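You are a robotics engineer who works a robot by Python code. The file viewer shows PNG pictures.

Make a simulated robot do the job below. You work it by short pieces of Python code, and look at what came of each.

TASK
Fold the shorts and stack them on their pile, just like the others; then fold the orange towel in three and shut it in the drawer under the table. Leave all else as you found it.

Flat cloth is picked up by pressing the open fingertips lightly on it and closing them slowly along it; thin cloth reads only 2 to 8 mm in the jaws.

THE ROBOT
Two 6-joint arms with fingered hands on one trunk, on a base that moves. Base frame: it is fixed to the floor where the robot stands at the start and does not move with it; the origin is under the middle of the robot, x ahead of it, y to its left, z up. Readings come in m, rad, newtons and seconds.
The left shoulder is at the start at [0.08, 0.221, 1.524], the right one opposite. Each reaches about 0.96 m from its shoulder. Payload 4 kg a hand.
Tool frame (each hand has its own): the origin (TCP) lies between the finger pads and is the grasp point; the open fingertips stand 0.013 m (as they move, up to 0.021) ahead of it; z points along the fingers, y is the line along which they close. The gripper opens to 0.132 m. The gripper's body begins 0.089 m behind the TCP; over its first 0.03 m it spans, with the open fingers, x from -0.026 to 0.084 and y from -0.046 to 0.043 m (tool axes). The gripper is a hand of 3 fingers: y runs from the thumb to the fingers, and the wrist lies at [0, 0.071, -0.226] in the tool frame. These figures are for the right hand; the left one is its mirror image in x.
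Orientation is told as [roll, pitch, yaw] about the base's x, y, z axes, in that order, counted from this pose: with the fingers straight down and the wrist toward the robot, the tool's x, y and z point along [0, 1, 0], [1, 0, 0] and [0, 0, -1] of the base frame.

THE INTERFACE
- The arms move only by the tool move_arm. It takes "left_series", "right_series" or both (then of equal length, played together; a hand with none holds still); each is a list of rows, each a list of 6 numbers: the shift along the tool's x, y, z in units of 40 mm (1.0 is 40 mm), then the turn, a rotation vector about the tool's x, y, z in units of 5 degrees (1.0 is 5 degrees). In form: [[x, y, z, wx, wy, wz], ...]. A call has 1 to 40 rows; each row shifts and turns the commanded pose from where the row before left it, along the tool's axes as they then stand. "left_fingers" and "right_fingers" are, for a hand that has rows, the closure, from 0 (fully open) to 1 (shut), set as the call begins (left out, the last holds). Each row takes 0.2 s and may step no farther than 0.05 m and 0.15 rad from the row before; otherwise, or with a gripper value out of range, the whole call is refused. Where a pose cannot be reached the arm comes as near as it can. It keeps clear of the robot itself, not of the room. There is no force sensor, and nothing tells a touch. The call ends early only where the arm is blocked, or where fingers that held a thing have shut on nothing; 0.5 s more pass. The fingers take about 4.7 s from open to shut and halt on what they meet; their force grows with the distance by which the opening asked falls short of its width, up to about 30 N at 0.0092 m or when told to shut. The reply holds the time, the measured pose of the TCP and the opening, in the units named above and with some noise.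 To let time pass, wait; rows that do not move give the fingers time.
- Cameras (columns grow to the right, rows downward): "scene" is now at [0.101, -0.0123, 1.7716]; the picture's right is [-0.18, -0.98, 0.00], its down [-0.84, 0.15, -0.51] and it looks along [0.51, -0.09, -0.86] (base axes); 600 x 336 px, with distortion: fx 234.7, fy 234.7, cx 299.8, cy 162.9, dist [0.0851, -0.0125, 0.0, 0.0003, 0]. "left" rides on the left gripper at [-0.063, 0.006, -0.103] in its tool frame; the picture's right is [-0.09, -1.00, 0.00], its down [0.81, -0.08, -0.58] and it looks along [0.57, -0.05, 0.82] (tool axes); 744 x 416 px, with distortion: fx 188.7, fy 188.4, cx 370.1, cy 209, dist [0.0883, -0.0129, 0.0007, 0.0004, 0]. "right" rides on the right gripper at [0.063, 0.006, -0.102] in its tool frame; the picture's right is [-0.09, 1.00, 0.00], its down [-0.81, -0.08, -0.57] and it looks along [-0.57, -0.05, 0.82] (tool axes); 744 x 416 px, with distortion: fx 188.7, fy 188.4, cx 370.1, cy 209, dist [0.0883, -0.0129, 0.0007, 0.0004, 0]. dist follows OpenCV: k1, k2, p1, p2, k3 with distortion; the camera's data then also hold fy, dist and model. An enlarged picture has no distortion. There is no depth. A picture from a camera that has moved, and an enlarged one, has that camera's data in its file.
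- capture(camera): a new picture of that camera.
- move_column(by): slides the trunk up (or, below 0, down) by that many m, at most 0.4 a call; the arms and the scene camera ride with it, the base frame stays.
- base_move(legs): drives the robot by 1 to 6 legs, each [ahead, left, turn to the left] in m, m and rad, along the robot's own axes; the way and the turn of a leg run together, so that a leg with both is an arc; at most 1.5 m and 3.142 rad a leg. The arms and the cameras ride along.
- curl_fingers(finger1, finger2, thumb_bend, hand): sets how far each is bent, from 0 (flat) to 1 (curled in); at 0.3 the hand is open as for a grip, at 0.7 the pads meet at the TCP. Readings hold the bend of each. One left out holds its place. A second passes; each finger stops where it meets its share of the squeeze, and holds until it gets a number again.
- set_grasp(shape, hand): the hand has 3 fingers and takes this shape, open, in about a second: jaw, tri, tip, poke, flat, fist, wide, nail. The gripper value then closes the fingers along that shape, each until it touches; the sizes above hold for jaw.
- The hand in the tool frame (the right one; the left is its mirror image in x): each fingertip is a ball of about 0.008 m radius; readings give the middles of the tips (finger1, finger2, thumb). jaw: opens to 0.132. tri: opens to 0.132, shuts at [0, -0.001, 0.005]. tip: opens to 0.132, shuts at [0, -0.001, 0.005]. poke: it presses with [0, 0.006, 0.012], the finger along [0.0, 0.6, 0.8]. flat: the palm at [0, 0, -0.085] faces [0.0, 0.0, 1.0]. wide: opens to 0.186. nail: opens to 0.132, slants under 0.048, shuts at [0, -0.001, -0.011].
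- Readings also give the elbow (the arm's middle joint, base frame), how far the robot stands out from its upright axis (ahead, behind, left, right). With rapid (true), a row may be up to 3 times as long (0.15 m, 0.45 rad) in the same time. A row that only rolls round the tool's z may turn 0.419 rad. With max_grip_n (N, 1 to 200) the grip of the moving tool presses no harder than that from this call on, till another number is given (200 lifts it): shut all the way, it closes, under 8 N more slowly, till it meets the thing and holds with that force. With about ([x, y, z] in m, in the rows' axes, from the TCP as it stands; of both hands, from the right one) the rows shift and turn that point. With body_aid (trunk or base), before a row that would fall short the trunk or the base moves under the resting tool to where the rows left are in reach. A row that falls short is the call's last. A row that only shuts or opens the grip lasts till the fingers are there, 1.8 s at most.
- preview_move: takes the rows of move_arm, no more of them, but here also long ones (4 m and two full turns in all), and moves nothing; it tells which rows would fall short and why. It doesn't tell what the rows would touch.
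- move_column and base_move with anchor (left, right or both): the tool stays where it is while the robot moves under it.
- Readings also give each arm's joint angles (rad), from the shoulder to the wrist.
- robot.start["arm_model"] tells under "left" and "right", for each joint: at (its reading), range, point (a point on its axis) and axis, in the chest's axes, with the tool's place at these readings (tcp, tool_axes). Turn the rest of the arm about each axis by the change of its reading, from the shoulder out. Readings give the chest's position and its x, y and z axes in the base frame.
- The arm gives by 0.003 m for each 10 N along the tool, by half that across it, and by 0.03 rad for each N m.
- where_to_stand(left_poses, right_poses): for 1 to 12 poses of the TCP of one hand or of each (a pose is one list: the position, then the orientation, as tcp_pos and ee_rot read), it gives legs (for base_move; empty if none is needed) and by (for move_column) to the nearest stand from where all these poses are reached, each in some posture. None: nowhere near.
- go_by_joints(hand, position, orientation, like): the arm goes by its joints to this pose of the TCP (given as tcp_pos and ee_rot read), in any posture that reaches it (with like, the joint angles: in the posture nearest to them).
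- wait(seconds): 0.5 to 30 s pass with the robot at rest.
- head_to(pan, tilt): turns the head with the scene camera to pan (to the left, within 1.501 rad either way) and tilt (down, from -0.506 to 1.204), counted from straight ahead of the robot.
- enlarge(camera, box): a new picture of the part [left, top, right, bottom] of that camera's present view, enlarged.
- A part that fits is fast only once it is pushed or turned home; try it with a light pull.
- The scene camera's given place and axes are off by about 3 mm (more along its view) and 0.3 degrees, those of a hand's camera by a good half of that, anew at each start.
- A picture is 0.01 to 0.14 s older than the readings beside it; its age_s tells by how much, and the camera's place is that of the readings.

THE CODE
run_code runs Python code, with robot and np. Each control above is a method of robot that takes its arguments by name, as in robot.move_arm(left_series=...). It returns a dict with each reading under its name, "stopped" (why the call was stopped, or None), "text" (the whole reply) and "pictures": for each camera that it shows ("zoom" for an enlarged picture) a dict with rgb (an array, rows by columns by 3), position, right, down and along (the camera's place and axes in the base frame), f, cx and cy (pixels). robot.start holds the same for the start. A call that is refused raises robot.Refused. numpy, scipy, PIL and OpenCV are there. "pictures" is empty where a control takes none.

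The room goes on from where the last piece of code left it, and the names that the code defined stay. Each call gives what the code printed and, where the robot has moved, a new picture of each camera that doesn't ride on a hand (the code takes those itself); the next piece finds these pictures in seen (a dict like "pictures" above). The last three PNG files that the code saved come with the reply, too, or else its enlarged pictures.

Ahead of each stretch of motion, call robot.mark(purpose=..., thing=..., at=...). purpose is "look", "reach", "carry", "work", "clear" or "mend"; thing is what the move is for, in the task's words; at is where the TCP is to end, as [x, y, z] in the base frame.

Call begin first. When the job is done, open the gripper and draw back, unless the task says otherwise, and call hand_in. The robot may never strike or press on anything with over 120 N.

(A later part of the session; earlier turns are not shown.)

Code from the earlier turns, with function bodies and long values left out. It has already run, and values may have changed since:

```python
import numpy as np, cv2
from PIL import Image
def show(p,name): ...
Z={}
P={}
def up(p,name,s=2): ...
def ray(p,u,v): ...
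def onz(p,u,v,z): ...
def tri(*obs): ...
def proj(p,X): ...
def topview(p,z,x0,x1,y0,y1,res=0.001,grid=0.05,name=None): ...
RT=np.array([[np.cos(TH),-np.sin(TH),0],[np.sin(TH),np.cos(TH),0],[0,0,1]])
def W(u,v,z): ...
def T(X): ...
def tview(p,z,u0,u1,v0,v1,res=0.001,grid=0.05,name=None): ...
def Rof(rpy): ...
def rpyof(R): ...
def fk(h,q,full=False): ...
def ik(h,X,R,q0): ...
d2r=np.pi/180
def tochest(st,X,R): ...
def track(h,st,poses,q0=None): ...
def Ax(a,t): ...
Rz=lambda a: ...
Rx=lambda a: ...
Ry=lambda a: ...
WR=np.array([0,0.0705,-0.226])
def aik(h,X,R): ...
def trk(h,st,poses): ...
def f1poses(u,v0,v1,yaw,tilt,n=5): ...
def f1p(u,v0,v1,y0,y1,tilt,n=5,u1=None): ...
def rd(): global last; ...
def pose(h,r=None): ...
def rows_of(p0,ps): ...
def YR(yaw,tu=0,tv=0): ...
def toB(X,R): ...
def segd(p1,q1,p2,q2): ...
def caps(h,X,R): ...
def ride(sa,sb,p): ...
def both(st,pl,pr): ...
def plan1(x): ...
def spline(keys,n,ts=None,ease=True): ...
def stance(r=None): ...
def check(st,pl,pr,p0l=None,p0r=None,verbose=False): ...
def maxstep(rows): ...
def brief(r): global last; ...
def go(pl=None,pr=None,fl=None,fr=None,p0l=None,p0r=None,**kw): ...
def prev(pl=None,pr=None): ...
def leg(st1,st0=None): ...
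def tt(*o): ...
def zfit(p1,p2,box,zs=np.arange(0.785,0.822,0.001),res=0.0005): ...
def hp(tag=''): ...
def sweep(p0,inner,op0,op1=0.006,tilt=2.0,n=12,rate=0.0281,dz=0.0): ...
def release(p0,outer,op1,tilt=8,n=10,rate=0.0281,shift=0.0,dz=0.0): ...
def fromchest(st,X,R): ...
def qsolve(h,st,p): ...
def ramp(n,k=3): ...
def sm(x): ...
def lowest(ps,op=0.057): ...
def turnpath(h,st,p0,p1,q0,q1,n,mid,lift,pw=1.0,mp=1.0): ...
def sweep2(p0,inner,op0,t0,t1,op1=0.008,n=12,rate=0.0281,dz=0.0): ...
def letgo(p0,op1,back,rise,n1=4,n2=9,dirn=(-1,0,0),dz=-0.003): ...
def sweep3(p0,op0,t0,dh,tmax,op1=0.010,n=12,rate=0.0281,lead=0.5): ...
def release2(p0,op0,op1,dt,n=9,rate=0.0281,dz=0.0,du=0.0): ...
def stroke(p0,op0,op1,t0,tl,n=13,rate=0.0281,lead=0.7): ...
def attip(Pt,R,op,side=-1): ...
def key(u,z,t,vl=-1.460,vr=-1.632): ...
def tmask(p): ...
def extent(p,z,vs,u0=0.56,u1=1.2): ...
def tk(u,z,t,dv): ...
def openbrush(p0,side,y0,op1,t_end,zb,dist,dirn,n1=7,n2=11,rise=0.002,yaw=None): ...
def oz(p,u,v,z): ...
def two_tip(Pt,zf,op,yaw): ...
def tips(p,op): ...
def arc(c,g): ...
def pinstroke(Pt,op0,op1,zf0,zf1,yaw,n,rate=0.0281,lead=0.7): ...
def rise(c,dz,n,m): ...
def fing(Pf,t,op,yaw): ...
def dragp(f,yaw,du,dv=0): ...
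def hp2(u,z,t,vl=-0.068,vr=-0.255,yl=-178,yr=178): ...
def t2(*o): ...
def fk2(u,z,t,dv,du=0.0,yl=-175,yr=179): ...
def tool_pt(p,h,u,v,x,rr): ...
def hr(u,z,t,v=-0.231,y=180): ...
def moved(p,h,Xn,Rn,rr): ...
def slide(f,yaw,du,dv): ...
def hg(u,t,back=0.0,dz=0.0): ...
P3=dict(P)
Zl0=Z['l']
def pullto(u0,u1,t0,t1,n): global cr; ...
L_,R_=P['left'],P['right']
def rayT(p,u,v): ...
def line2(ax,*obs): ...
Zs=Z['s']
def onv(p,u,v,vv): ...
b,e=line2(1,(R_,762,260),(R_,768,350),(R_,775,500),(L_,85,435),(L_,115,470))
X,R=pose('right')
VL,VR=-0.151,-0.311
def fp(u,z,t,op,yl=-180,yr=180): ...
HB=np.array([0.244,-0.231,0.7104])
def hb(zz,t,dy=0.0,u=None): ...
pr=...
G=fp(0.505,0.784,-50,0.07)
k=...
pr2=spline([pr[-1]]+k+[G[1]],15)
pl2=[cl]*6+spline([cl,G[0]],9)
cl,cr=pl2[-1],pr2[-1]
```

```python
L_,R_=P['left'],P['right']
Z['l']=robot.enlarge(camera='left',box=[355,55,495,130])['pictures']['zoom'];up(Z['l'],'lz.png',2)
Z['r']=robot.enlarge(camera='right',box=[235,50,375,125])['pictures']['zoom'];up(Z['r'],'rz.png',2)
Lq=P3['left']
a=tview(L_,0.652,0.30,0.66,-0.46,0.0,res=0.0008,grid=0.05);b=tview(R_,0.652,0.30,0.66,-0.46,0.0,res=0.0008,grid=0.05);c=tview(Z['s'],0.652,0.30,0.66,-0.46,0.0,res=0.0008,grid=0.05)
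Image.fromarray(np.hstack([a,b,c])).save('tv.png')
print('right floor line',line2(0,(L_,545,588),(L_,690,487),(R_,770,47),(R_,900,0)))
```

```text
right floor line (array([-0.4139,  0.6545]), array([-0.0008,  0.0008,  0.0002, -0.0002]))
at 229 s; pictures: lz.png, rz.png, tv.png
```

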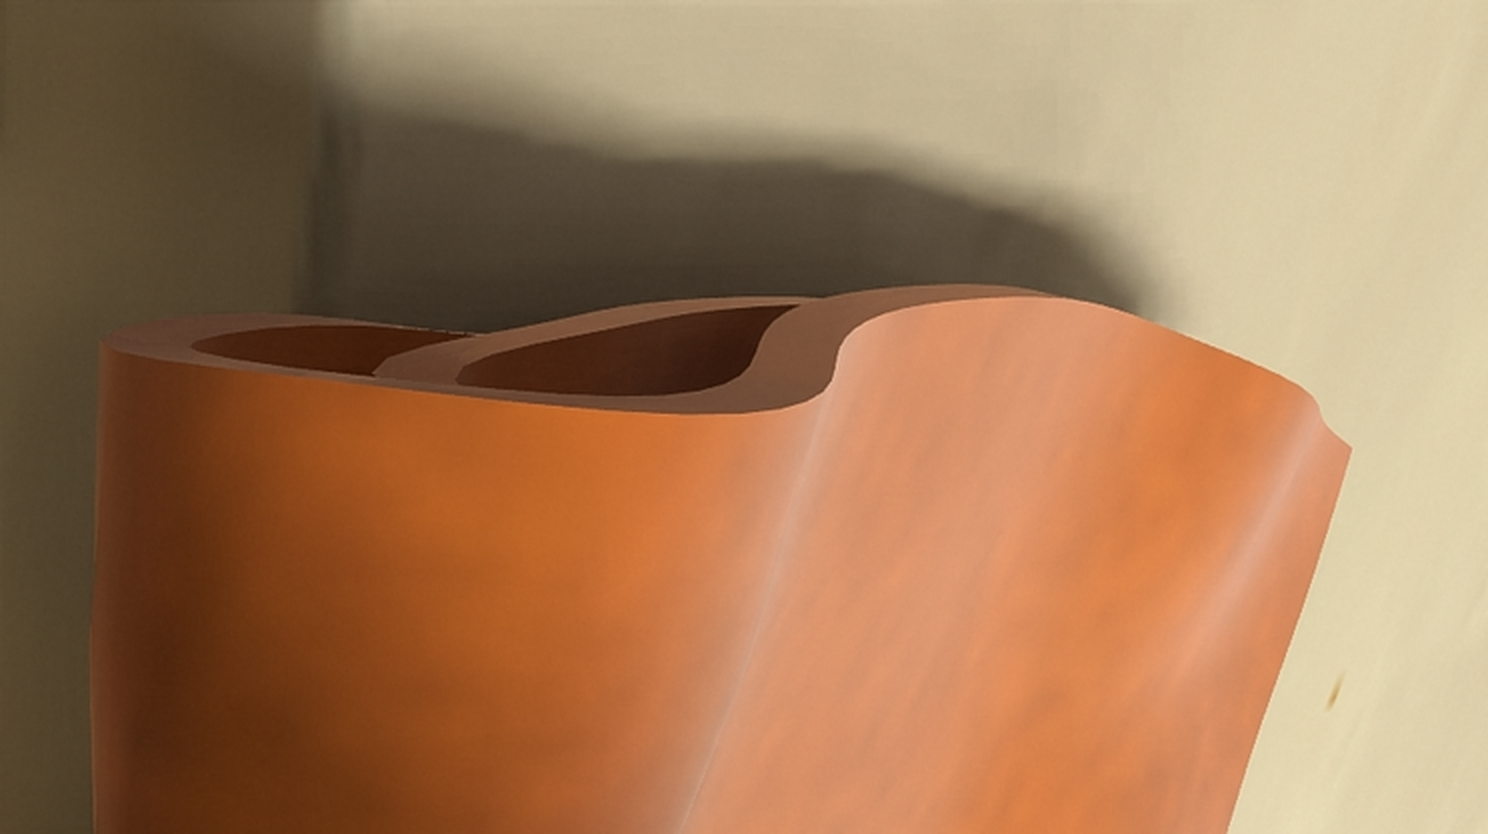

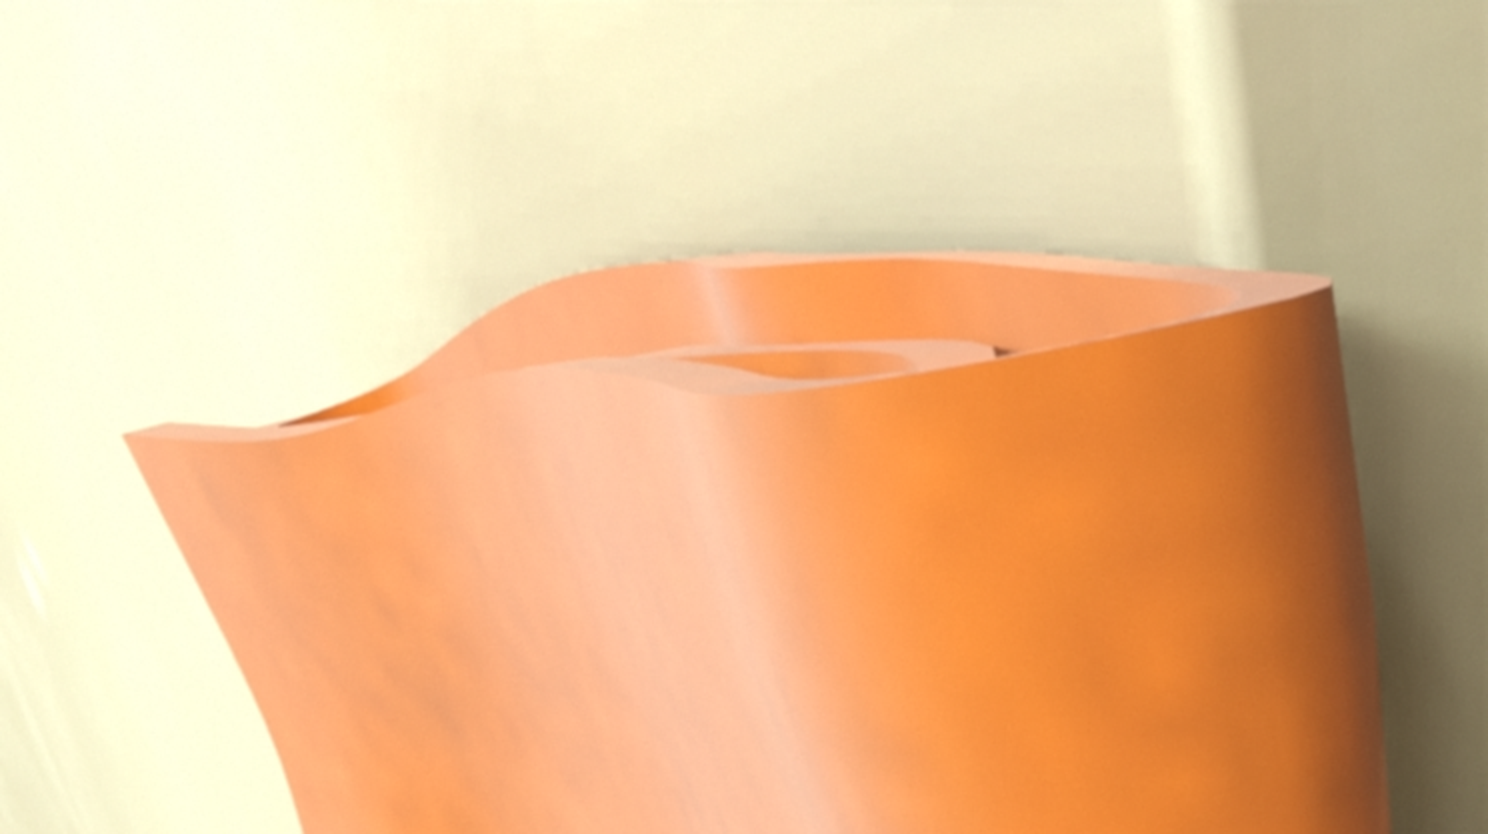

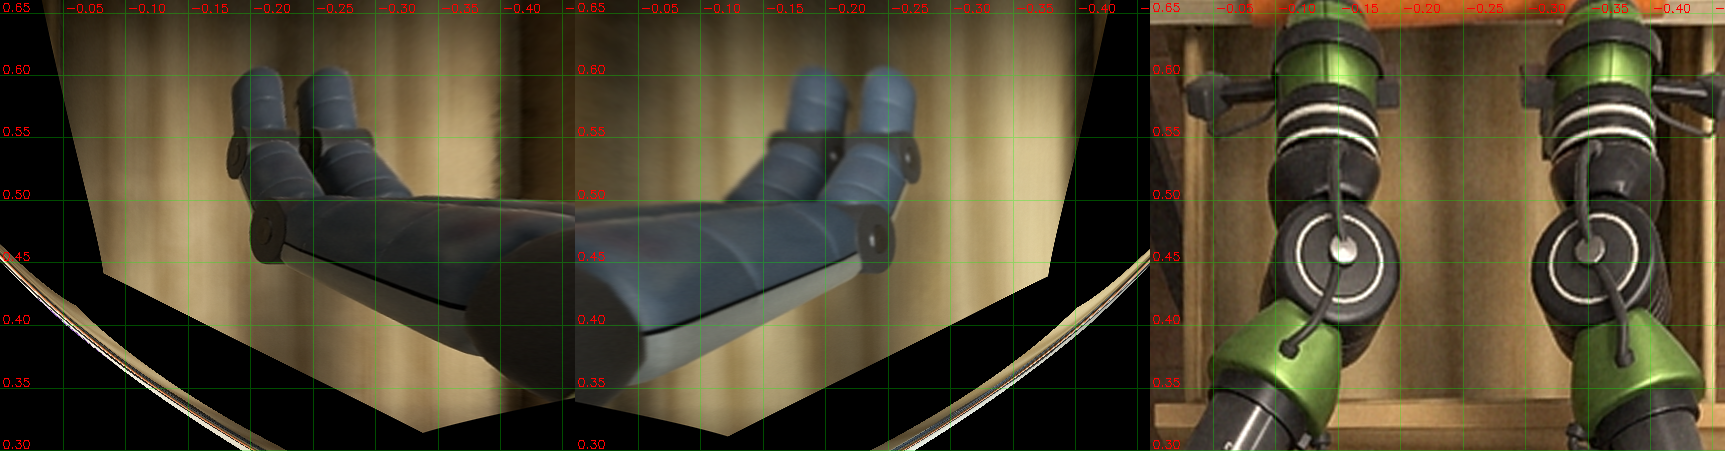

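```python
Zl=Z['l']
for nm,a,b in [('apex',(100,343),(190,280)),('inner apex',(190,345),(237,290)),('curl outer',(385,358),(356,303)),('curl inner',(463,367),(398,316)),('peak',(760,412),(545,363)),('valley',(850,335),(690,312)),('N',(1352,448),(1297,397))]:
    print(nm,t2((Zl,*a),(Zl0,*b)))
# tangent rays give the fold's outline in (u,z) near each hand
def uz(p,u,v,zs): 
    o,d=rayT(p,u,v);return [(o+d*(z-o[2])/d[2]).round(3) for z in zs]
print('L front',uz(L_,722,300,[0.80,0.81]),'L ridge',uz(L_,820,300,[0.83,0.84]))
print('R front',uz(R_,738,300,[0.80,0.81]),'R ridge',uz(R_,655,300,[0.825,0.835]))
print('scene front',[oz(Zs,x,y,0.812) for x,y in [(470,217),(560,217),(660,215)]],'ridge',[oz(Zs,x,y,0.83) for x,y in [(480,179),(560,179),(640,182)]])
print('table edge',oz(L_,778,30,0.8),oz(R_,695,30,0.8))
```

```text
apex (array([ 0.5368, -0.0957,  0.8031]), [0.0001, 0.0001])
inner apex (array([ 0.5393, -0.0954,  0.8067]), [0.0002, 0.0002])
curl outer (array([ 0.5509, -0.0954,  0.8101]), [0.0001, 0.0001])
curl inner (array([ 0.553 , -0.0955,  0.8135]), [0.0002, 0.0002])
peak (array([ 0.5576, -0.0956,  0.8279]), [0.0001, 0.0001])
valley (array([ 0.585 , -0.0928,  0.8194]), [0.0002, 0.0002])
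N (array([ 0.6947, -0.0993,  0.8225]), [0.0002, 0.0002])
L front [array([ 0.541, -0.129,  0.8  ]), array([ 0.529, -0.124,  0.81 ])] L ridge [array([ 0.55 , -0.123,  0.83 ]), array([ 0.53 , -0.116,  0.84 ])]
R front [array([ 0.55, -0.33,  0.8 ]), array([ 0.538, -0.335,  0.81 ])] R ridge [array([ 0.563, -0.335,  0.825]), array([ 0.542, -0.341,  0.835])]
scene front [array([ 0.528 , -0.1615,  0.812 ]), array([ 0.5301, -0.2377,  0.812 ]), array([ 0.5344, -0.3224,  0.812 ])] ridge [array([ 0.5544, -0.1692,  0.83  ]), array([ 0.5562, -0.2367,  0.83  ]), array([ 0.5549, -0.304 ,  0.83  ])]
table edge [ 0.5556 -0.0673  0.8   ] [ 0.5573 -0.3947  0.8   ]
at 229 s; pictures: none, as the robot has not moved
```

```python
def th2(u,z,t,op,dur=0.0):
    R=YR(180)@Rx(-t*d2r);return attip([u,VL,z],R,op),attip([u+dur,VR,z],R,op)
OP=[0.069,0.058,0.047,0.036,0.025,0.014,0.008][::-1];TU=[0.560,0.572,0.575,0.572,0.566,0.560,0.557][::-1];TZ=[0.850,0.842,0.834,0.828,0.824,0.823,0.8225][::-1]
pl=[];pr=[]
for i in range(12):
    op=max(0.069-0.0281*0.2*(i+1.4),0.008);a,b=th2(np.interp(op,OP,TU),np.interp(op,OP,TZ),-50,op,0.0015);pl.append(a);pr.append(b)
print([tips(p,max(0.069-0.0281*0.2*(i+1.4),0.008))[:,[0,2]].ravel() for i,p in enumerate(pr)]);check(stance(),pl,pr)
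go(pl,pr,1.0,1.0,p0l=cl,p0r=cr);cl,cr=pl[-1],pr[-1]
hp()
Z['s']=robot.enlarge(camera='scene',box=[255,85,385,160])['pictures']['zoom'];up(Z['s'],'sz.png',2)
```

```text
[array([0.5213, 0.7845, 0.5701, 0.8443]), array([0.529 , 0.7848, 0.5742, 0.8402]), array([0.5341, 0.785 , 0.5757, 0.8361]), array([0.5378, 0.7857, 0.5758, 0.8325]), array([0.5399, 0.7869, 0.5742, 0.8294]), array([0.5411, 0.7887, 0.5719, 0.8269]), array([0.5417, 0.791 , 0.5688, 0.8249]), array([0.5422, 0.7941, 0.5658, 0.8237]), array([0.5428, 0.7979, 0.5627, 0.8232]), array([0.5435, 0.8017, 0.5598, 0.8227]), array([0.5438, 0.8035, 0.5585, 0.8225]), array([0.5438, 0.8035, 0.5585, 0.8225])]
margins L,R,gap,torso [0.992 0.836 0.05  0.07 ] at [5 5 0 0] min elbow [1.3  1.43] max dq [0.03 0.03]
t 231.6 stopped None stance [-0.11  -0.19   1.457  1.359]
  left [ 0.5462 -0.1511  0.8166] [ -0.3  50.  179.7] open 0.0 bend [0.69, 0.7, 0.67] tips [[-0.0118, 0.0074, 0.0066], [0.012, 0.0071, 0.0066], [0.0, -0.0172, 0.0059]]
  right [ 0.5473 -0.3112  0.8161] [ -0.3  49.9 179.7] open 0.0 bend [0.69, 0.69, 0.69] tips [[0.0114, 0.0092, 0.0059], [-0.0117, 0.0072, 0.0065], [0.0, -0.0149, 0.0059]]
at 232 s; pictures: scene, l.png, r.png, sz.png
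```

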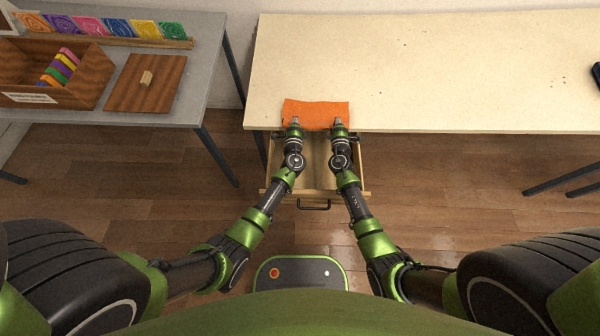

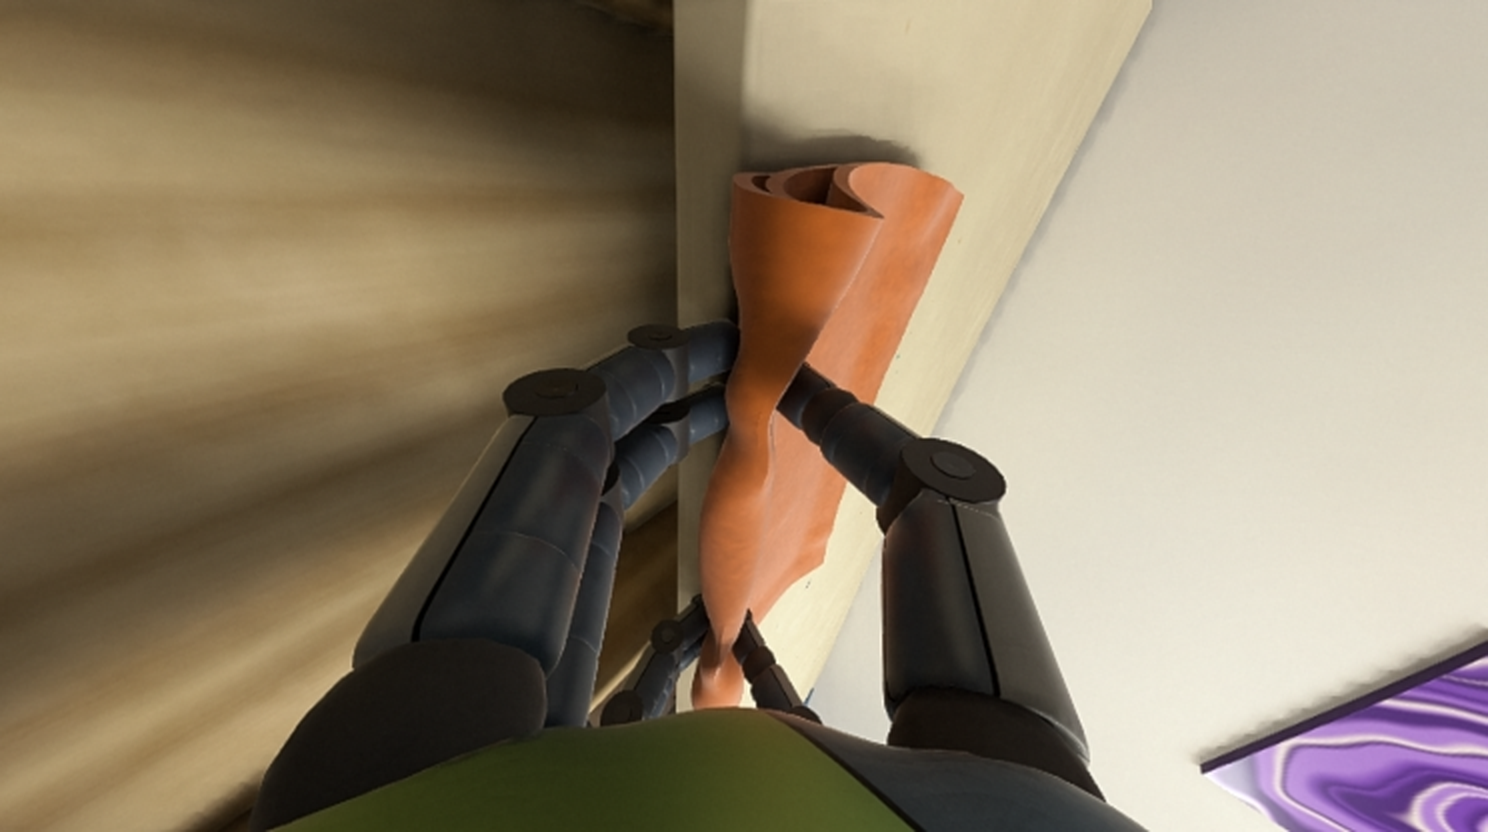

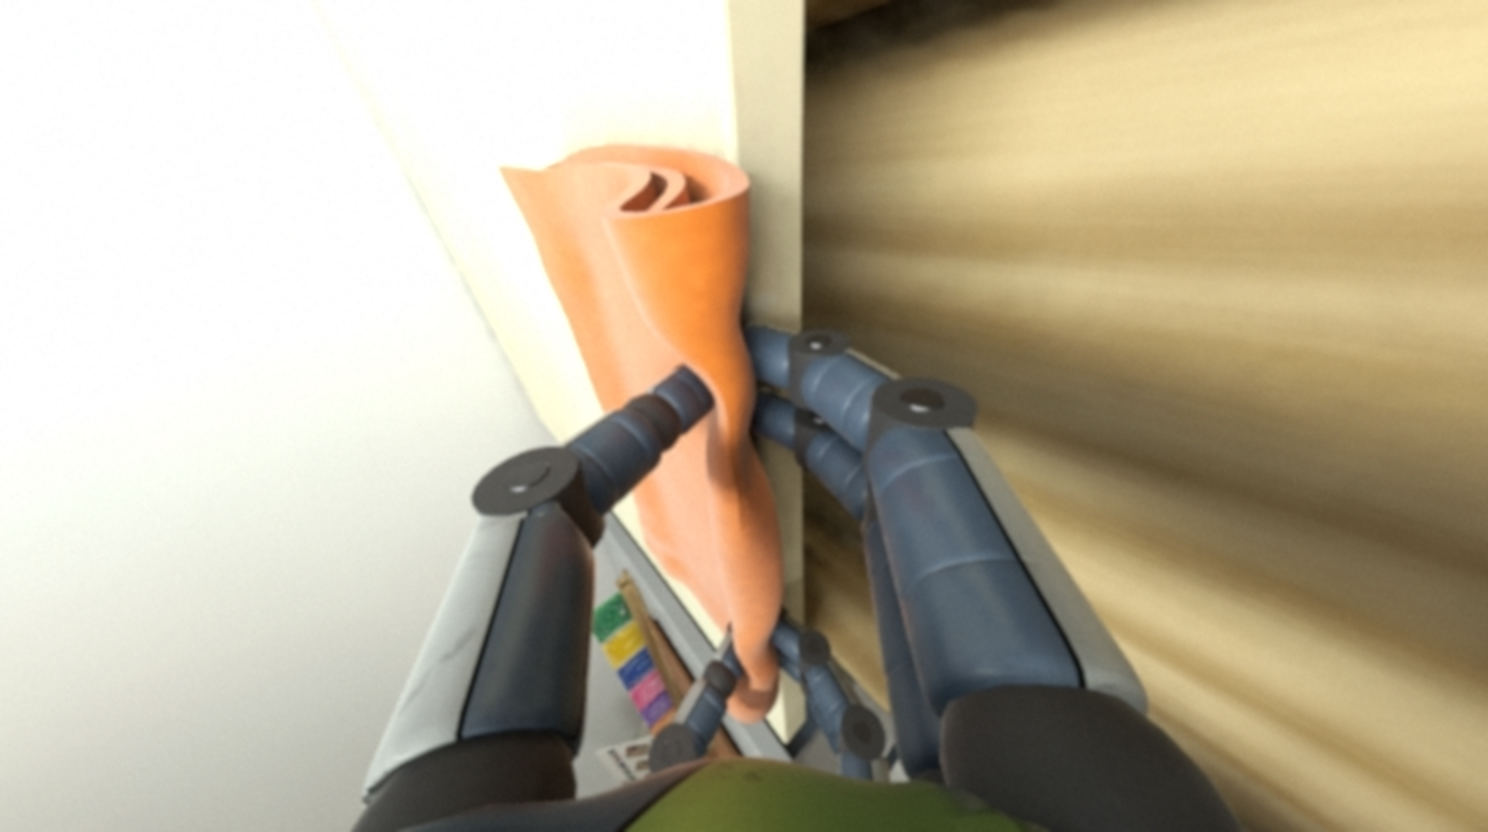

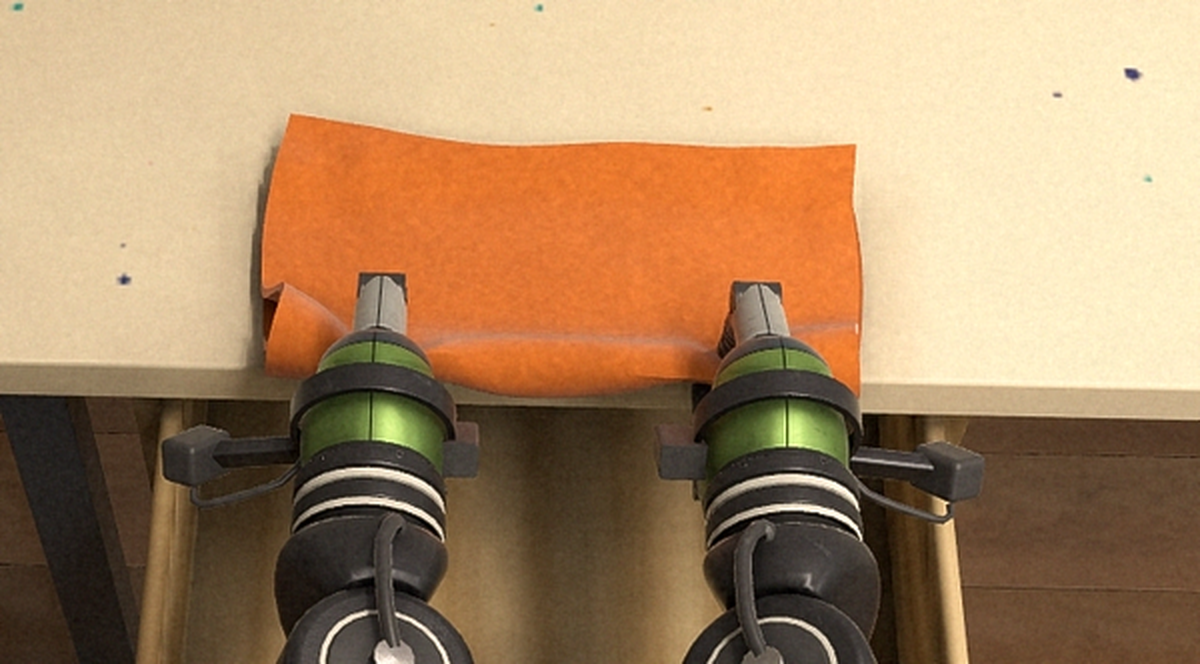

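```python
def dk(u,z,t): 
    R=YR(180)@Rx(-t*d2r);return (np.array([u,VL,z]),R),(np.array([u+0.001,VR,z]),R)
K=[dk(0.522,0.814,-47),dk(0.500,0.788,-40),dk(0.486,0.752,-33),dk(0.475,0.72,-28),dk(0.460,0.70,-25)]
pl=spline([cl]+[k[0] for k in K],15);pr=spline([cr]+[k[1] for k in K],15)
check(stance(),pl,pr);prev(pl,pr)
print([round(float(np.linalg.norm((p[0]+p[1]@WR)[[0,2]]-[0.303,0.77])),3) for p in pl])
robot.mark(purpose='carry',thing='orange towel',at=list(W(0.44,VL,0.678)))
go(pl,pr,p0l=cl,p0r=cr);cl,cr=pl[-1],pr[-1]
hp()
Z['s']=robot.enlarge(camera='scene',box=[245,105,395,205])['pictures']['zoom'];up(Z['s'],'sz.png',2)
```

```text
margins L,R,gap,torso [1.071 0.784 0.05  0.062] at [ 0 14  2  5] min elbow [1.29 1.42] max dq [0.1  0.16]
L step (np.float64(0.013), np.float64(0.04))
R step (np.float64(0.013), np.float64(0.04))
['every row is in reach', 'left fingertips at the last pose, as now bent (base frame): [[0.474, -0.055, 0.693], [0.479, -0.078, 0.692], [0.494, -0.063, 0.701]]']
[0.141, 0.143, 0.147, 0.149, 0.148, 0.146, 0.144, 0.14, 0.135, 0.13, 0.124, 0.117, 0.111, 0.107, 0.105]
t 236.1 stopped None stance [-0.11  -0.19   1.457  1.359]
  left [ 0.4593 -0.1512  0.7002] [  0.2  25.2 180. ] open 0.0014 bend [0.7, 0.7, 0.67] tips [[-0.0121, 0.0083, 0.0059], [0.0128, 0.0065, 0.0063], [0.0008, -0.0132, 0.0046]]
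  right [ 0.4605 -0.3106  0.7001] [ -0.1  25.  179.8] open 0.0 bend [0.7, 0.7, 0.69] tips [[0.0116, 0.0063, 0.0061], [-0.0121, 0.0059, 0.0063], [-0.0001, -0.0126, 0.0038]]
at 236 s; pictures: scene, l.png, r.png, sz.png
```

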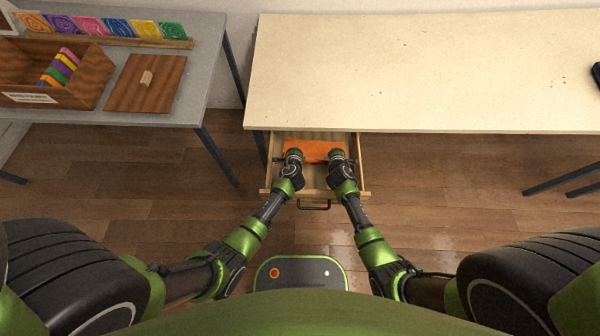

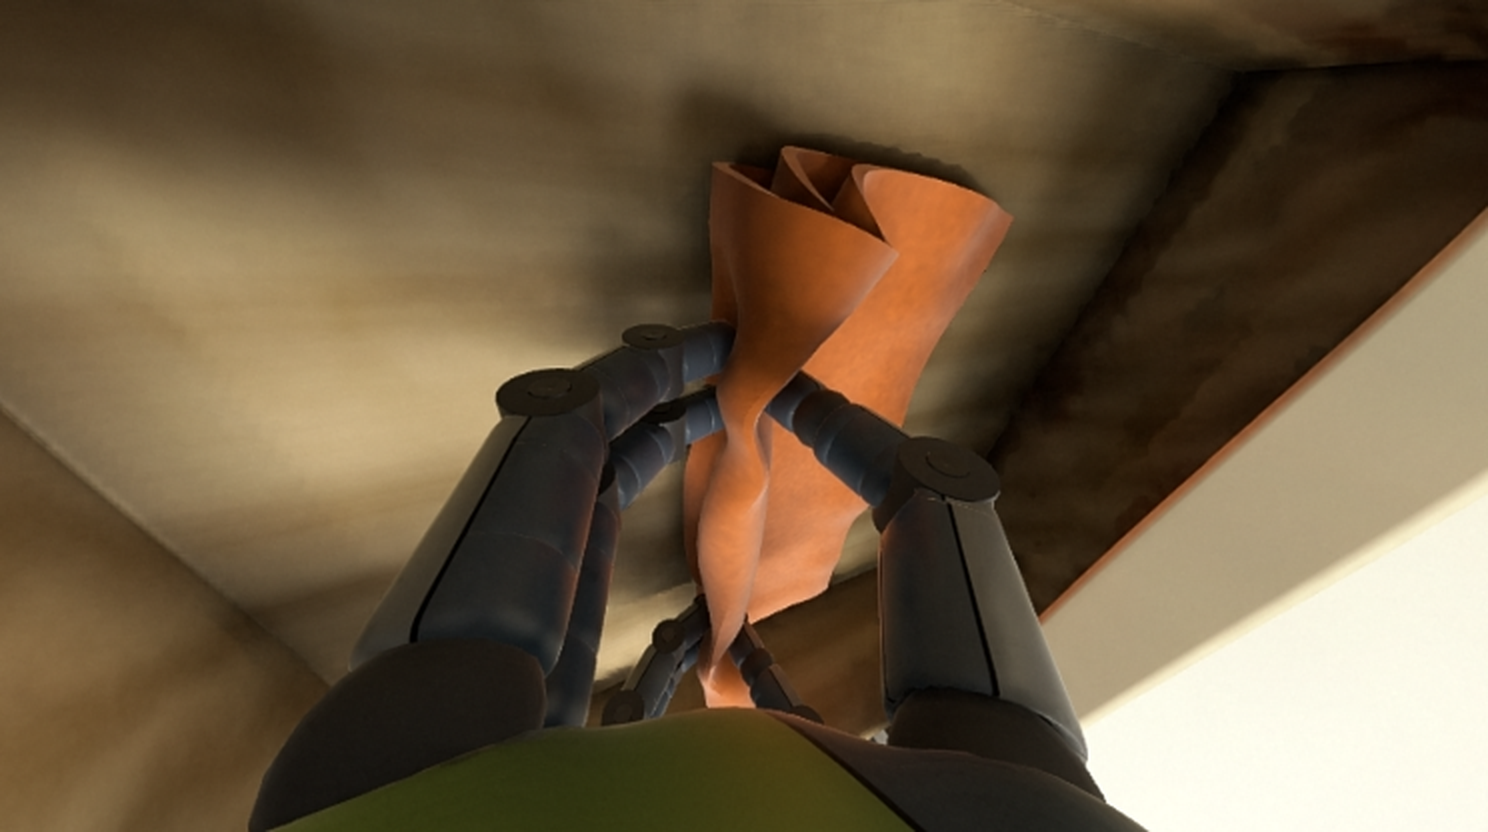

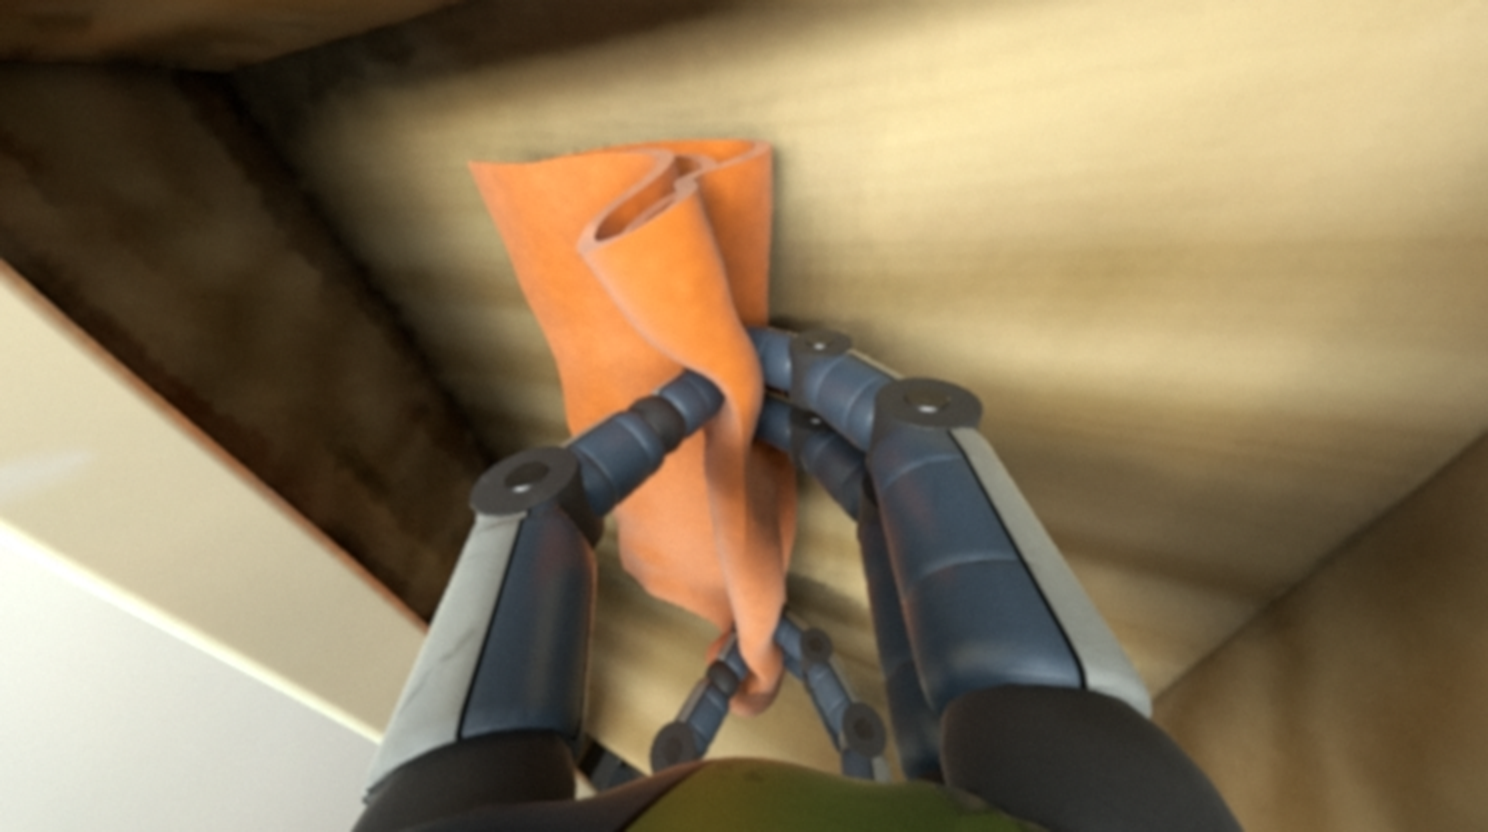

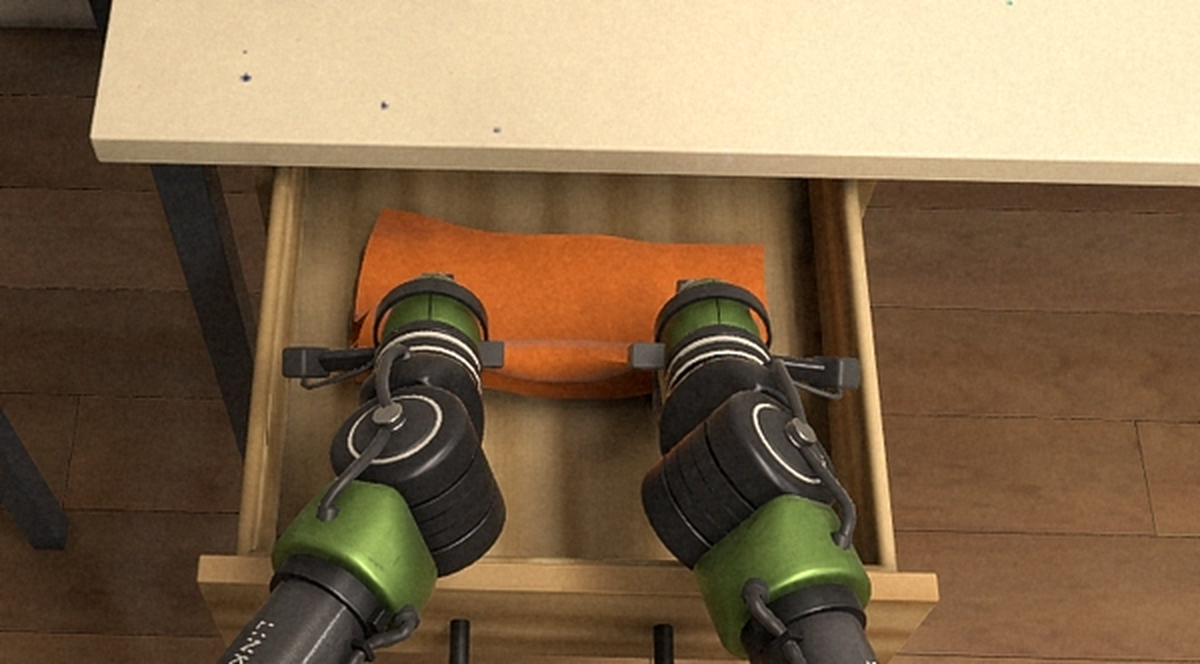

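```python
K=[dk(0.438,0.698,-22),dk(0.421,0.689,-20),dk(0.412,0.680,-19)]
pl=spline([cl]+[k[0] for k in K],6);pr=spline([cr]+[k[1] for k in K],6)
check(stance(),pl,pr)
print([round(float(np.linalg.norm((p[0]+p[1]@WR)[[0,2]]-[0.303,0.77])),3) for p in pl],lowest(pl,0.005))
go(pl,pr,p0l=cl,p0r=cr);cl,cr=pl[-1],pr[-1]
hp()
Z['s']=robot.enlarge(camera='scene',box=[245,105,395,205])['pictures']['zoom'];up(Z['s'],'sz.png',2)
```

```text
margins L,R,gap,torso [0.967 0.649 0.05  0.058] at [3 3 0 5] min elbow [1.3  1.43] max dq [0.06 0.06]
[0.107, 0.109, 0.113, 0.111, 0.108, 0.105] [0.683  0.6825 0.6808 0.674  0.6678 0.6639]
t 237.9 stopped None stance [-0.11  -0.19   1.457  1.359]
  left [ 0.4114 -0.1516  0.6805] [  0.2  19.1 179.8] open 0.0014 bend [0.7, 0.7, 0.67] tips [[-0.0121, 0.0083, 0.0059], [0.0118, 0.0068, 0.0072], [0.0008, -0.0132, 0.0046]]
  right [ 0.4129 -0.3109  0.6808] [   0.    19.  -179.9] open 0.0 bend [0.7, 0.7, 0.68] tips [[0.0124, 0.0064, 0.006], [-0.0121, 0.0059, 0.0063], [-0.0001, -0.0126, 0.0038]]
at 238 s; pictures: scene, l.png, r.png, sz.png
```

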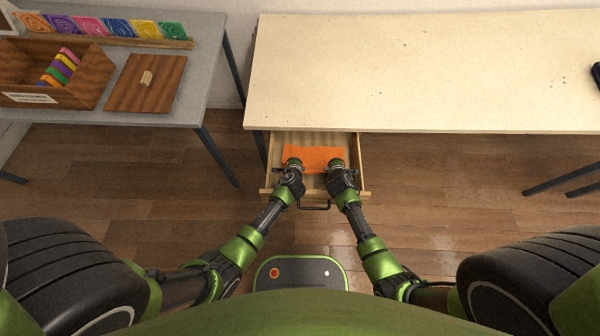

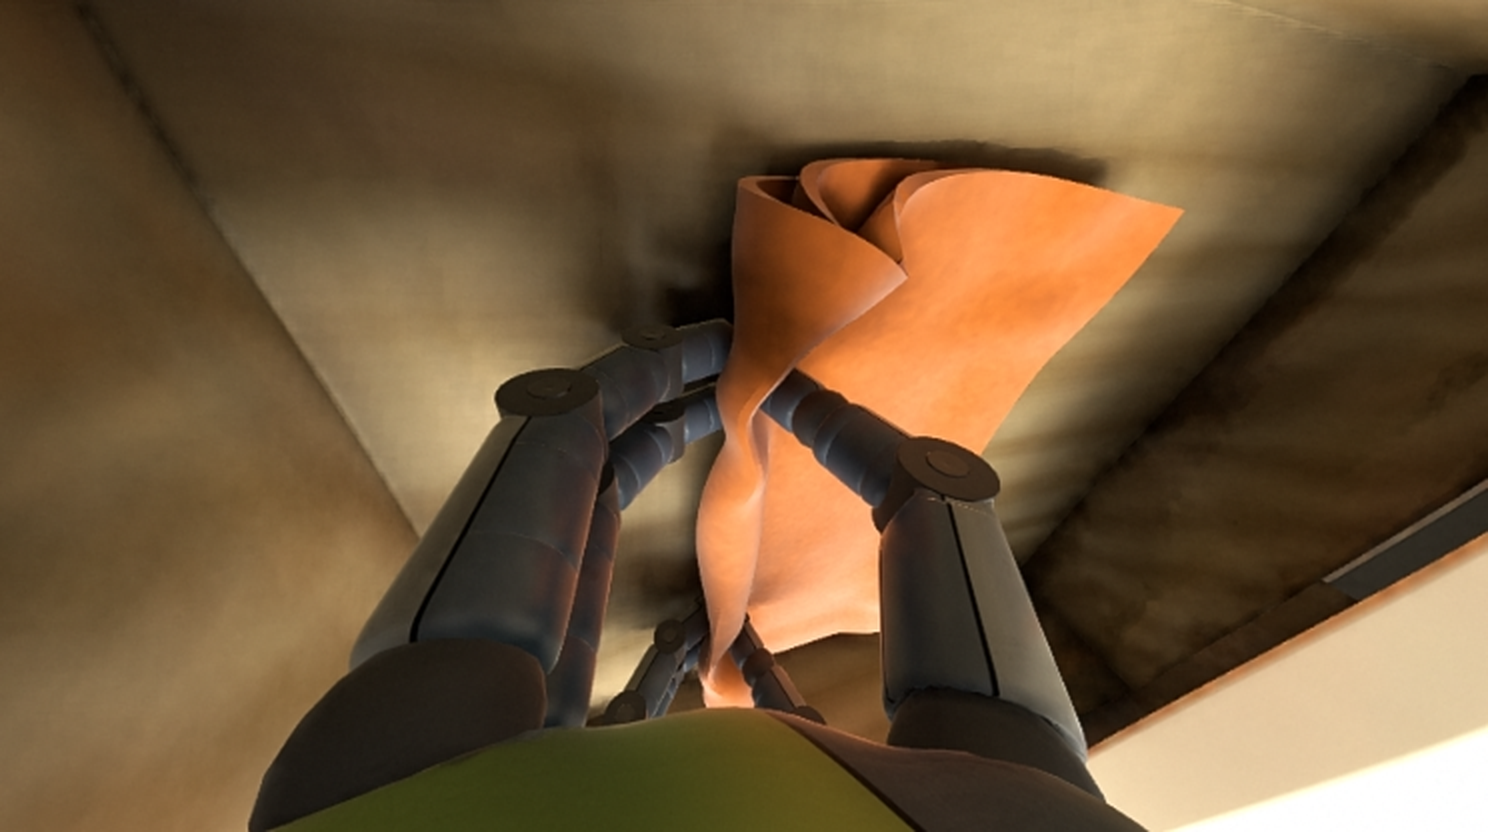

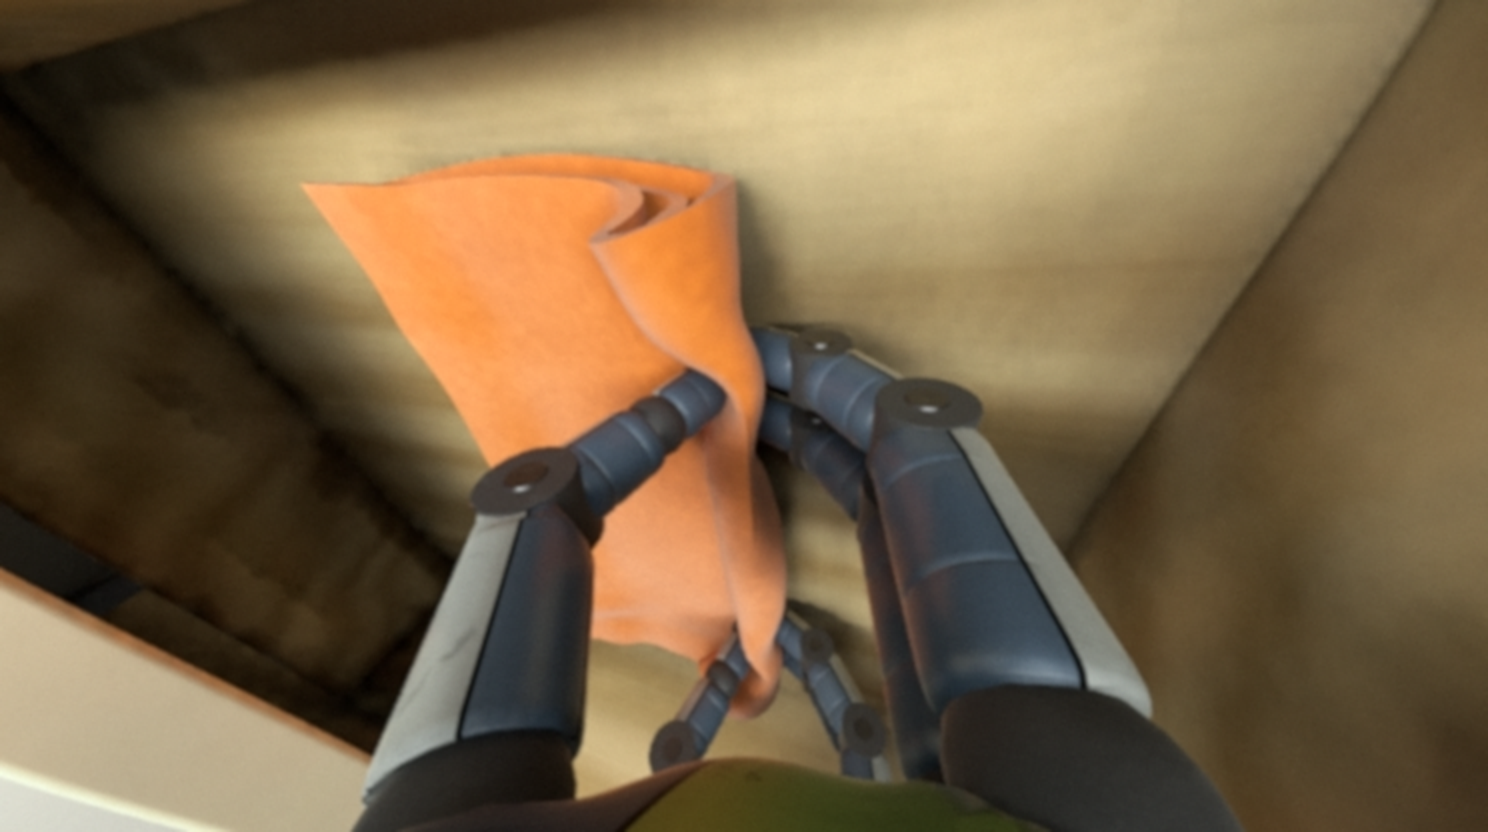

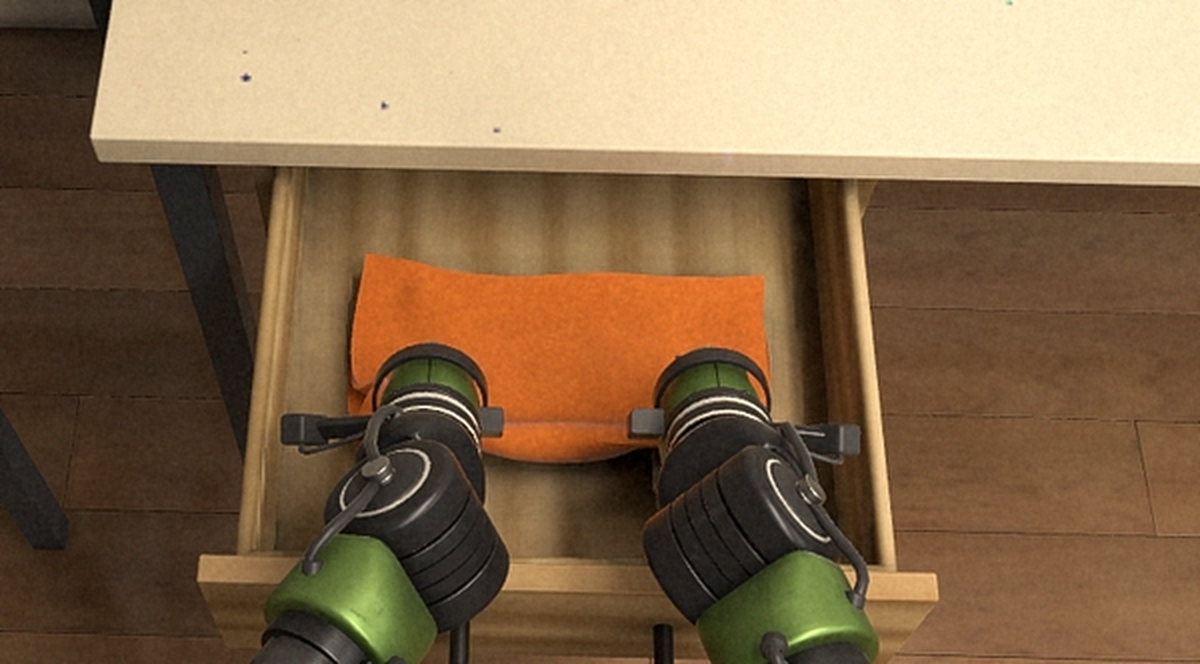

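```python
t0=tips(cl,0.008)[1];print(t0)
pl=[];pr=[]
for i in range(7):
    s=min(1,(i+1)/6);op=min(0.008+0.0281*0.2*(i+0.7),0.034)
    a,b=th2(t0[0]-0.005*s,t0[2]+0.001*s,-19+8*s,op,0.001);pl.append(a);pr.append(b)
print(tips(pl[-1],0.034),pl[-1][0]);check(stance(),pl,pr)
robot.mark(purpose='clear',thing='orange towel',at=list(W(*pl[-1][0])))
go(pl,pr,0.74,0.74,p0l=cl,p0r=cr);cl,cr=pl[-1],pr[-1]
hp()
Z['s']=robot.enlarge(camera='scene',box=[245,105,395,205])['pictures']['zoom'];up(Z['s'],'sz.png',2)
```

```text
[ 0.4246 -0.151   0.6801]
[[ 0.3707 -0.151   0.6706]
 [ 0.4196 -0.151   0.6811]] [ 0.3943 -0.151   0.6803]
margins L,R,gap,torso [0.739 0.426 0.05  0.059] at [5 5 0 0] min elbow [1.36 1.48] max dq [0.05 0.05]
t 239.8 stopped None stance [-0.11  -0.19   1.457  1.359]
  left [ 0.3934 -0.151   0.6805] [   0.2   11.2 -179.9] open 0.0346 bend [0.6, 0.6, 0.59] tips [[-0.0118, 0.025, 0.005], [0.012, 0.0233, 0.0054], [0.0, -0.0271, 0.0042]]
  right [ 0.3948 -0.3113  0.6806] [   0.    11.2 -179.9] open 0.0214 bend [0.65, 0.65, 0.64] tips [[0.0123, 0.0157, 0.0032], [-0.0115, 0.0182, 0.0044], [0.0007, -0.0153, 0.0017]]
at 240 s; pictures: scene, l.png, r.png, sz.png
```

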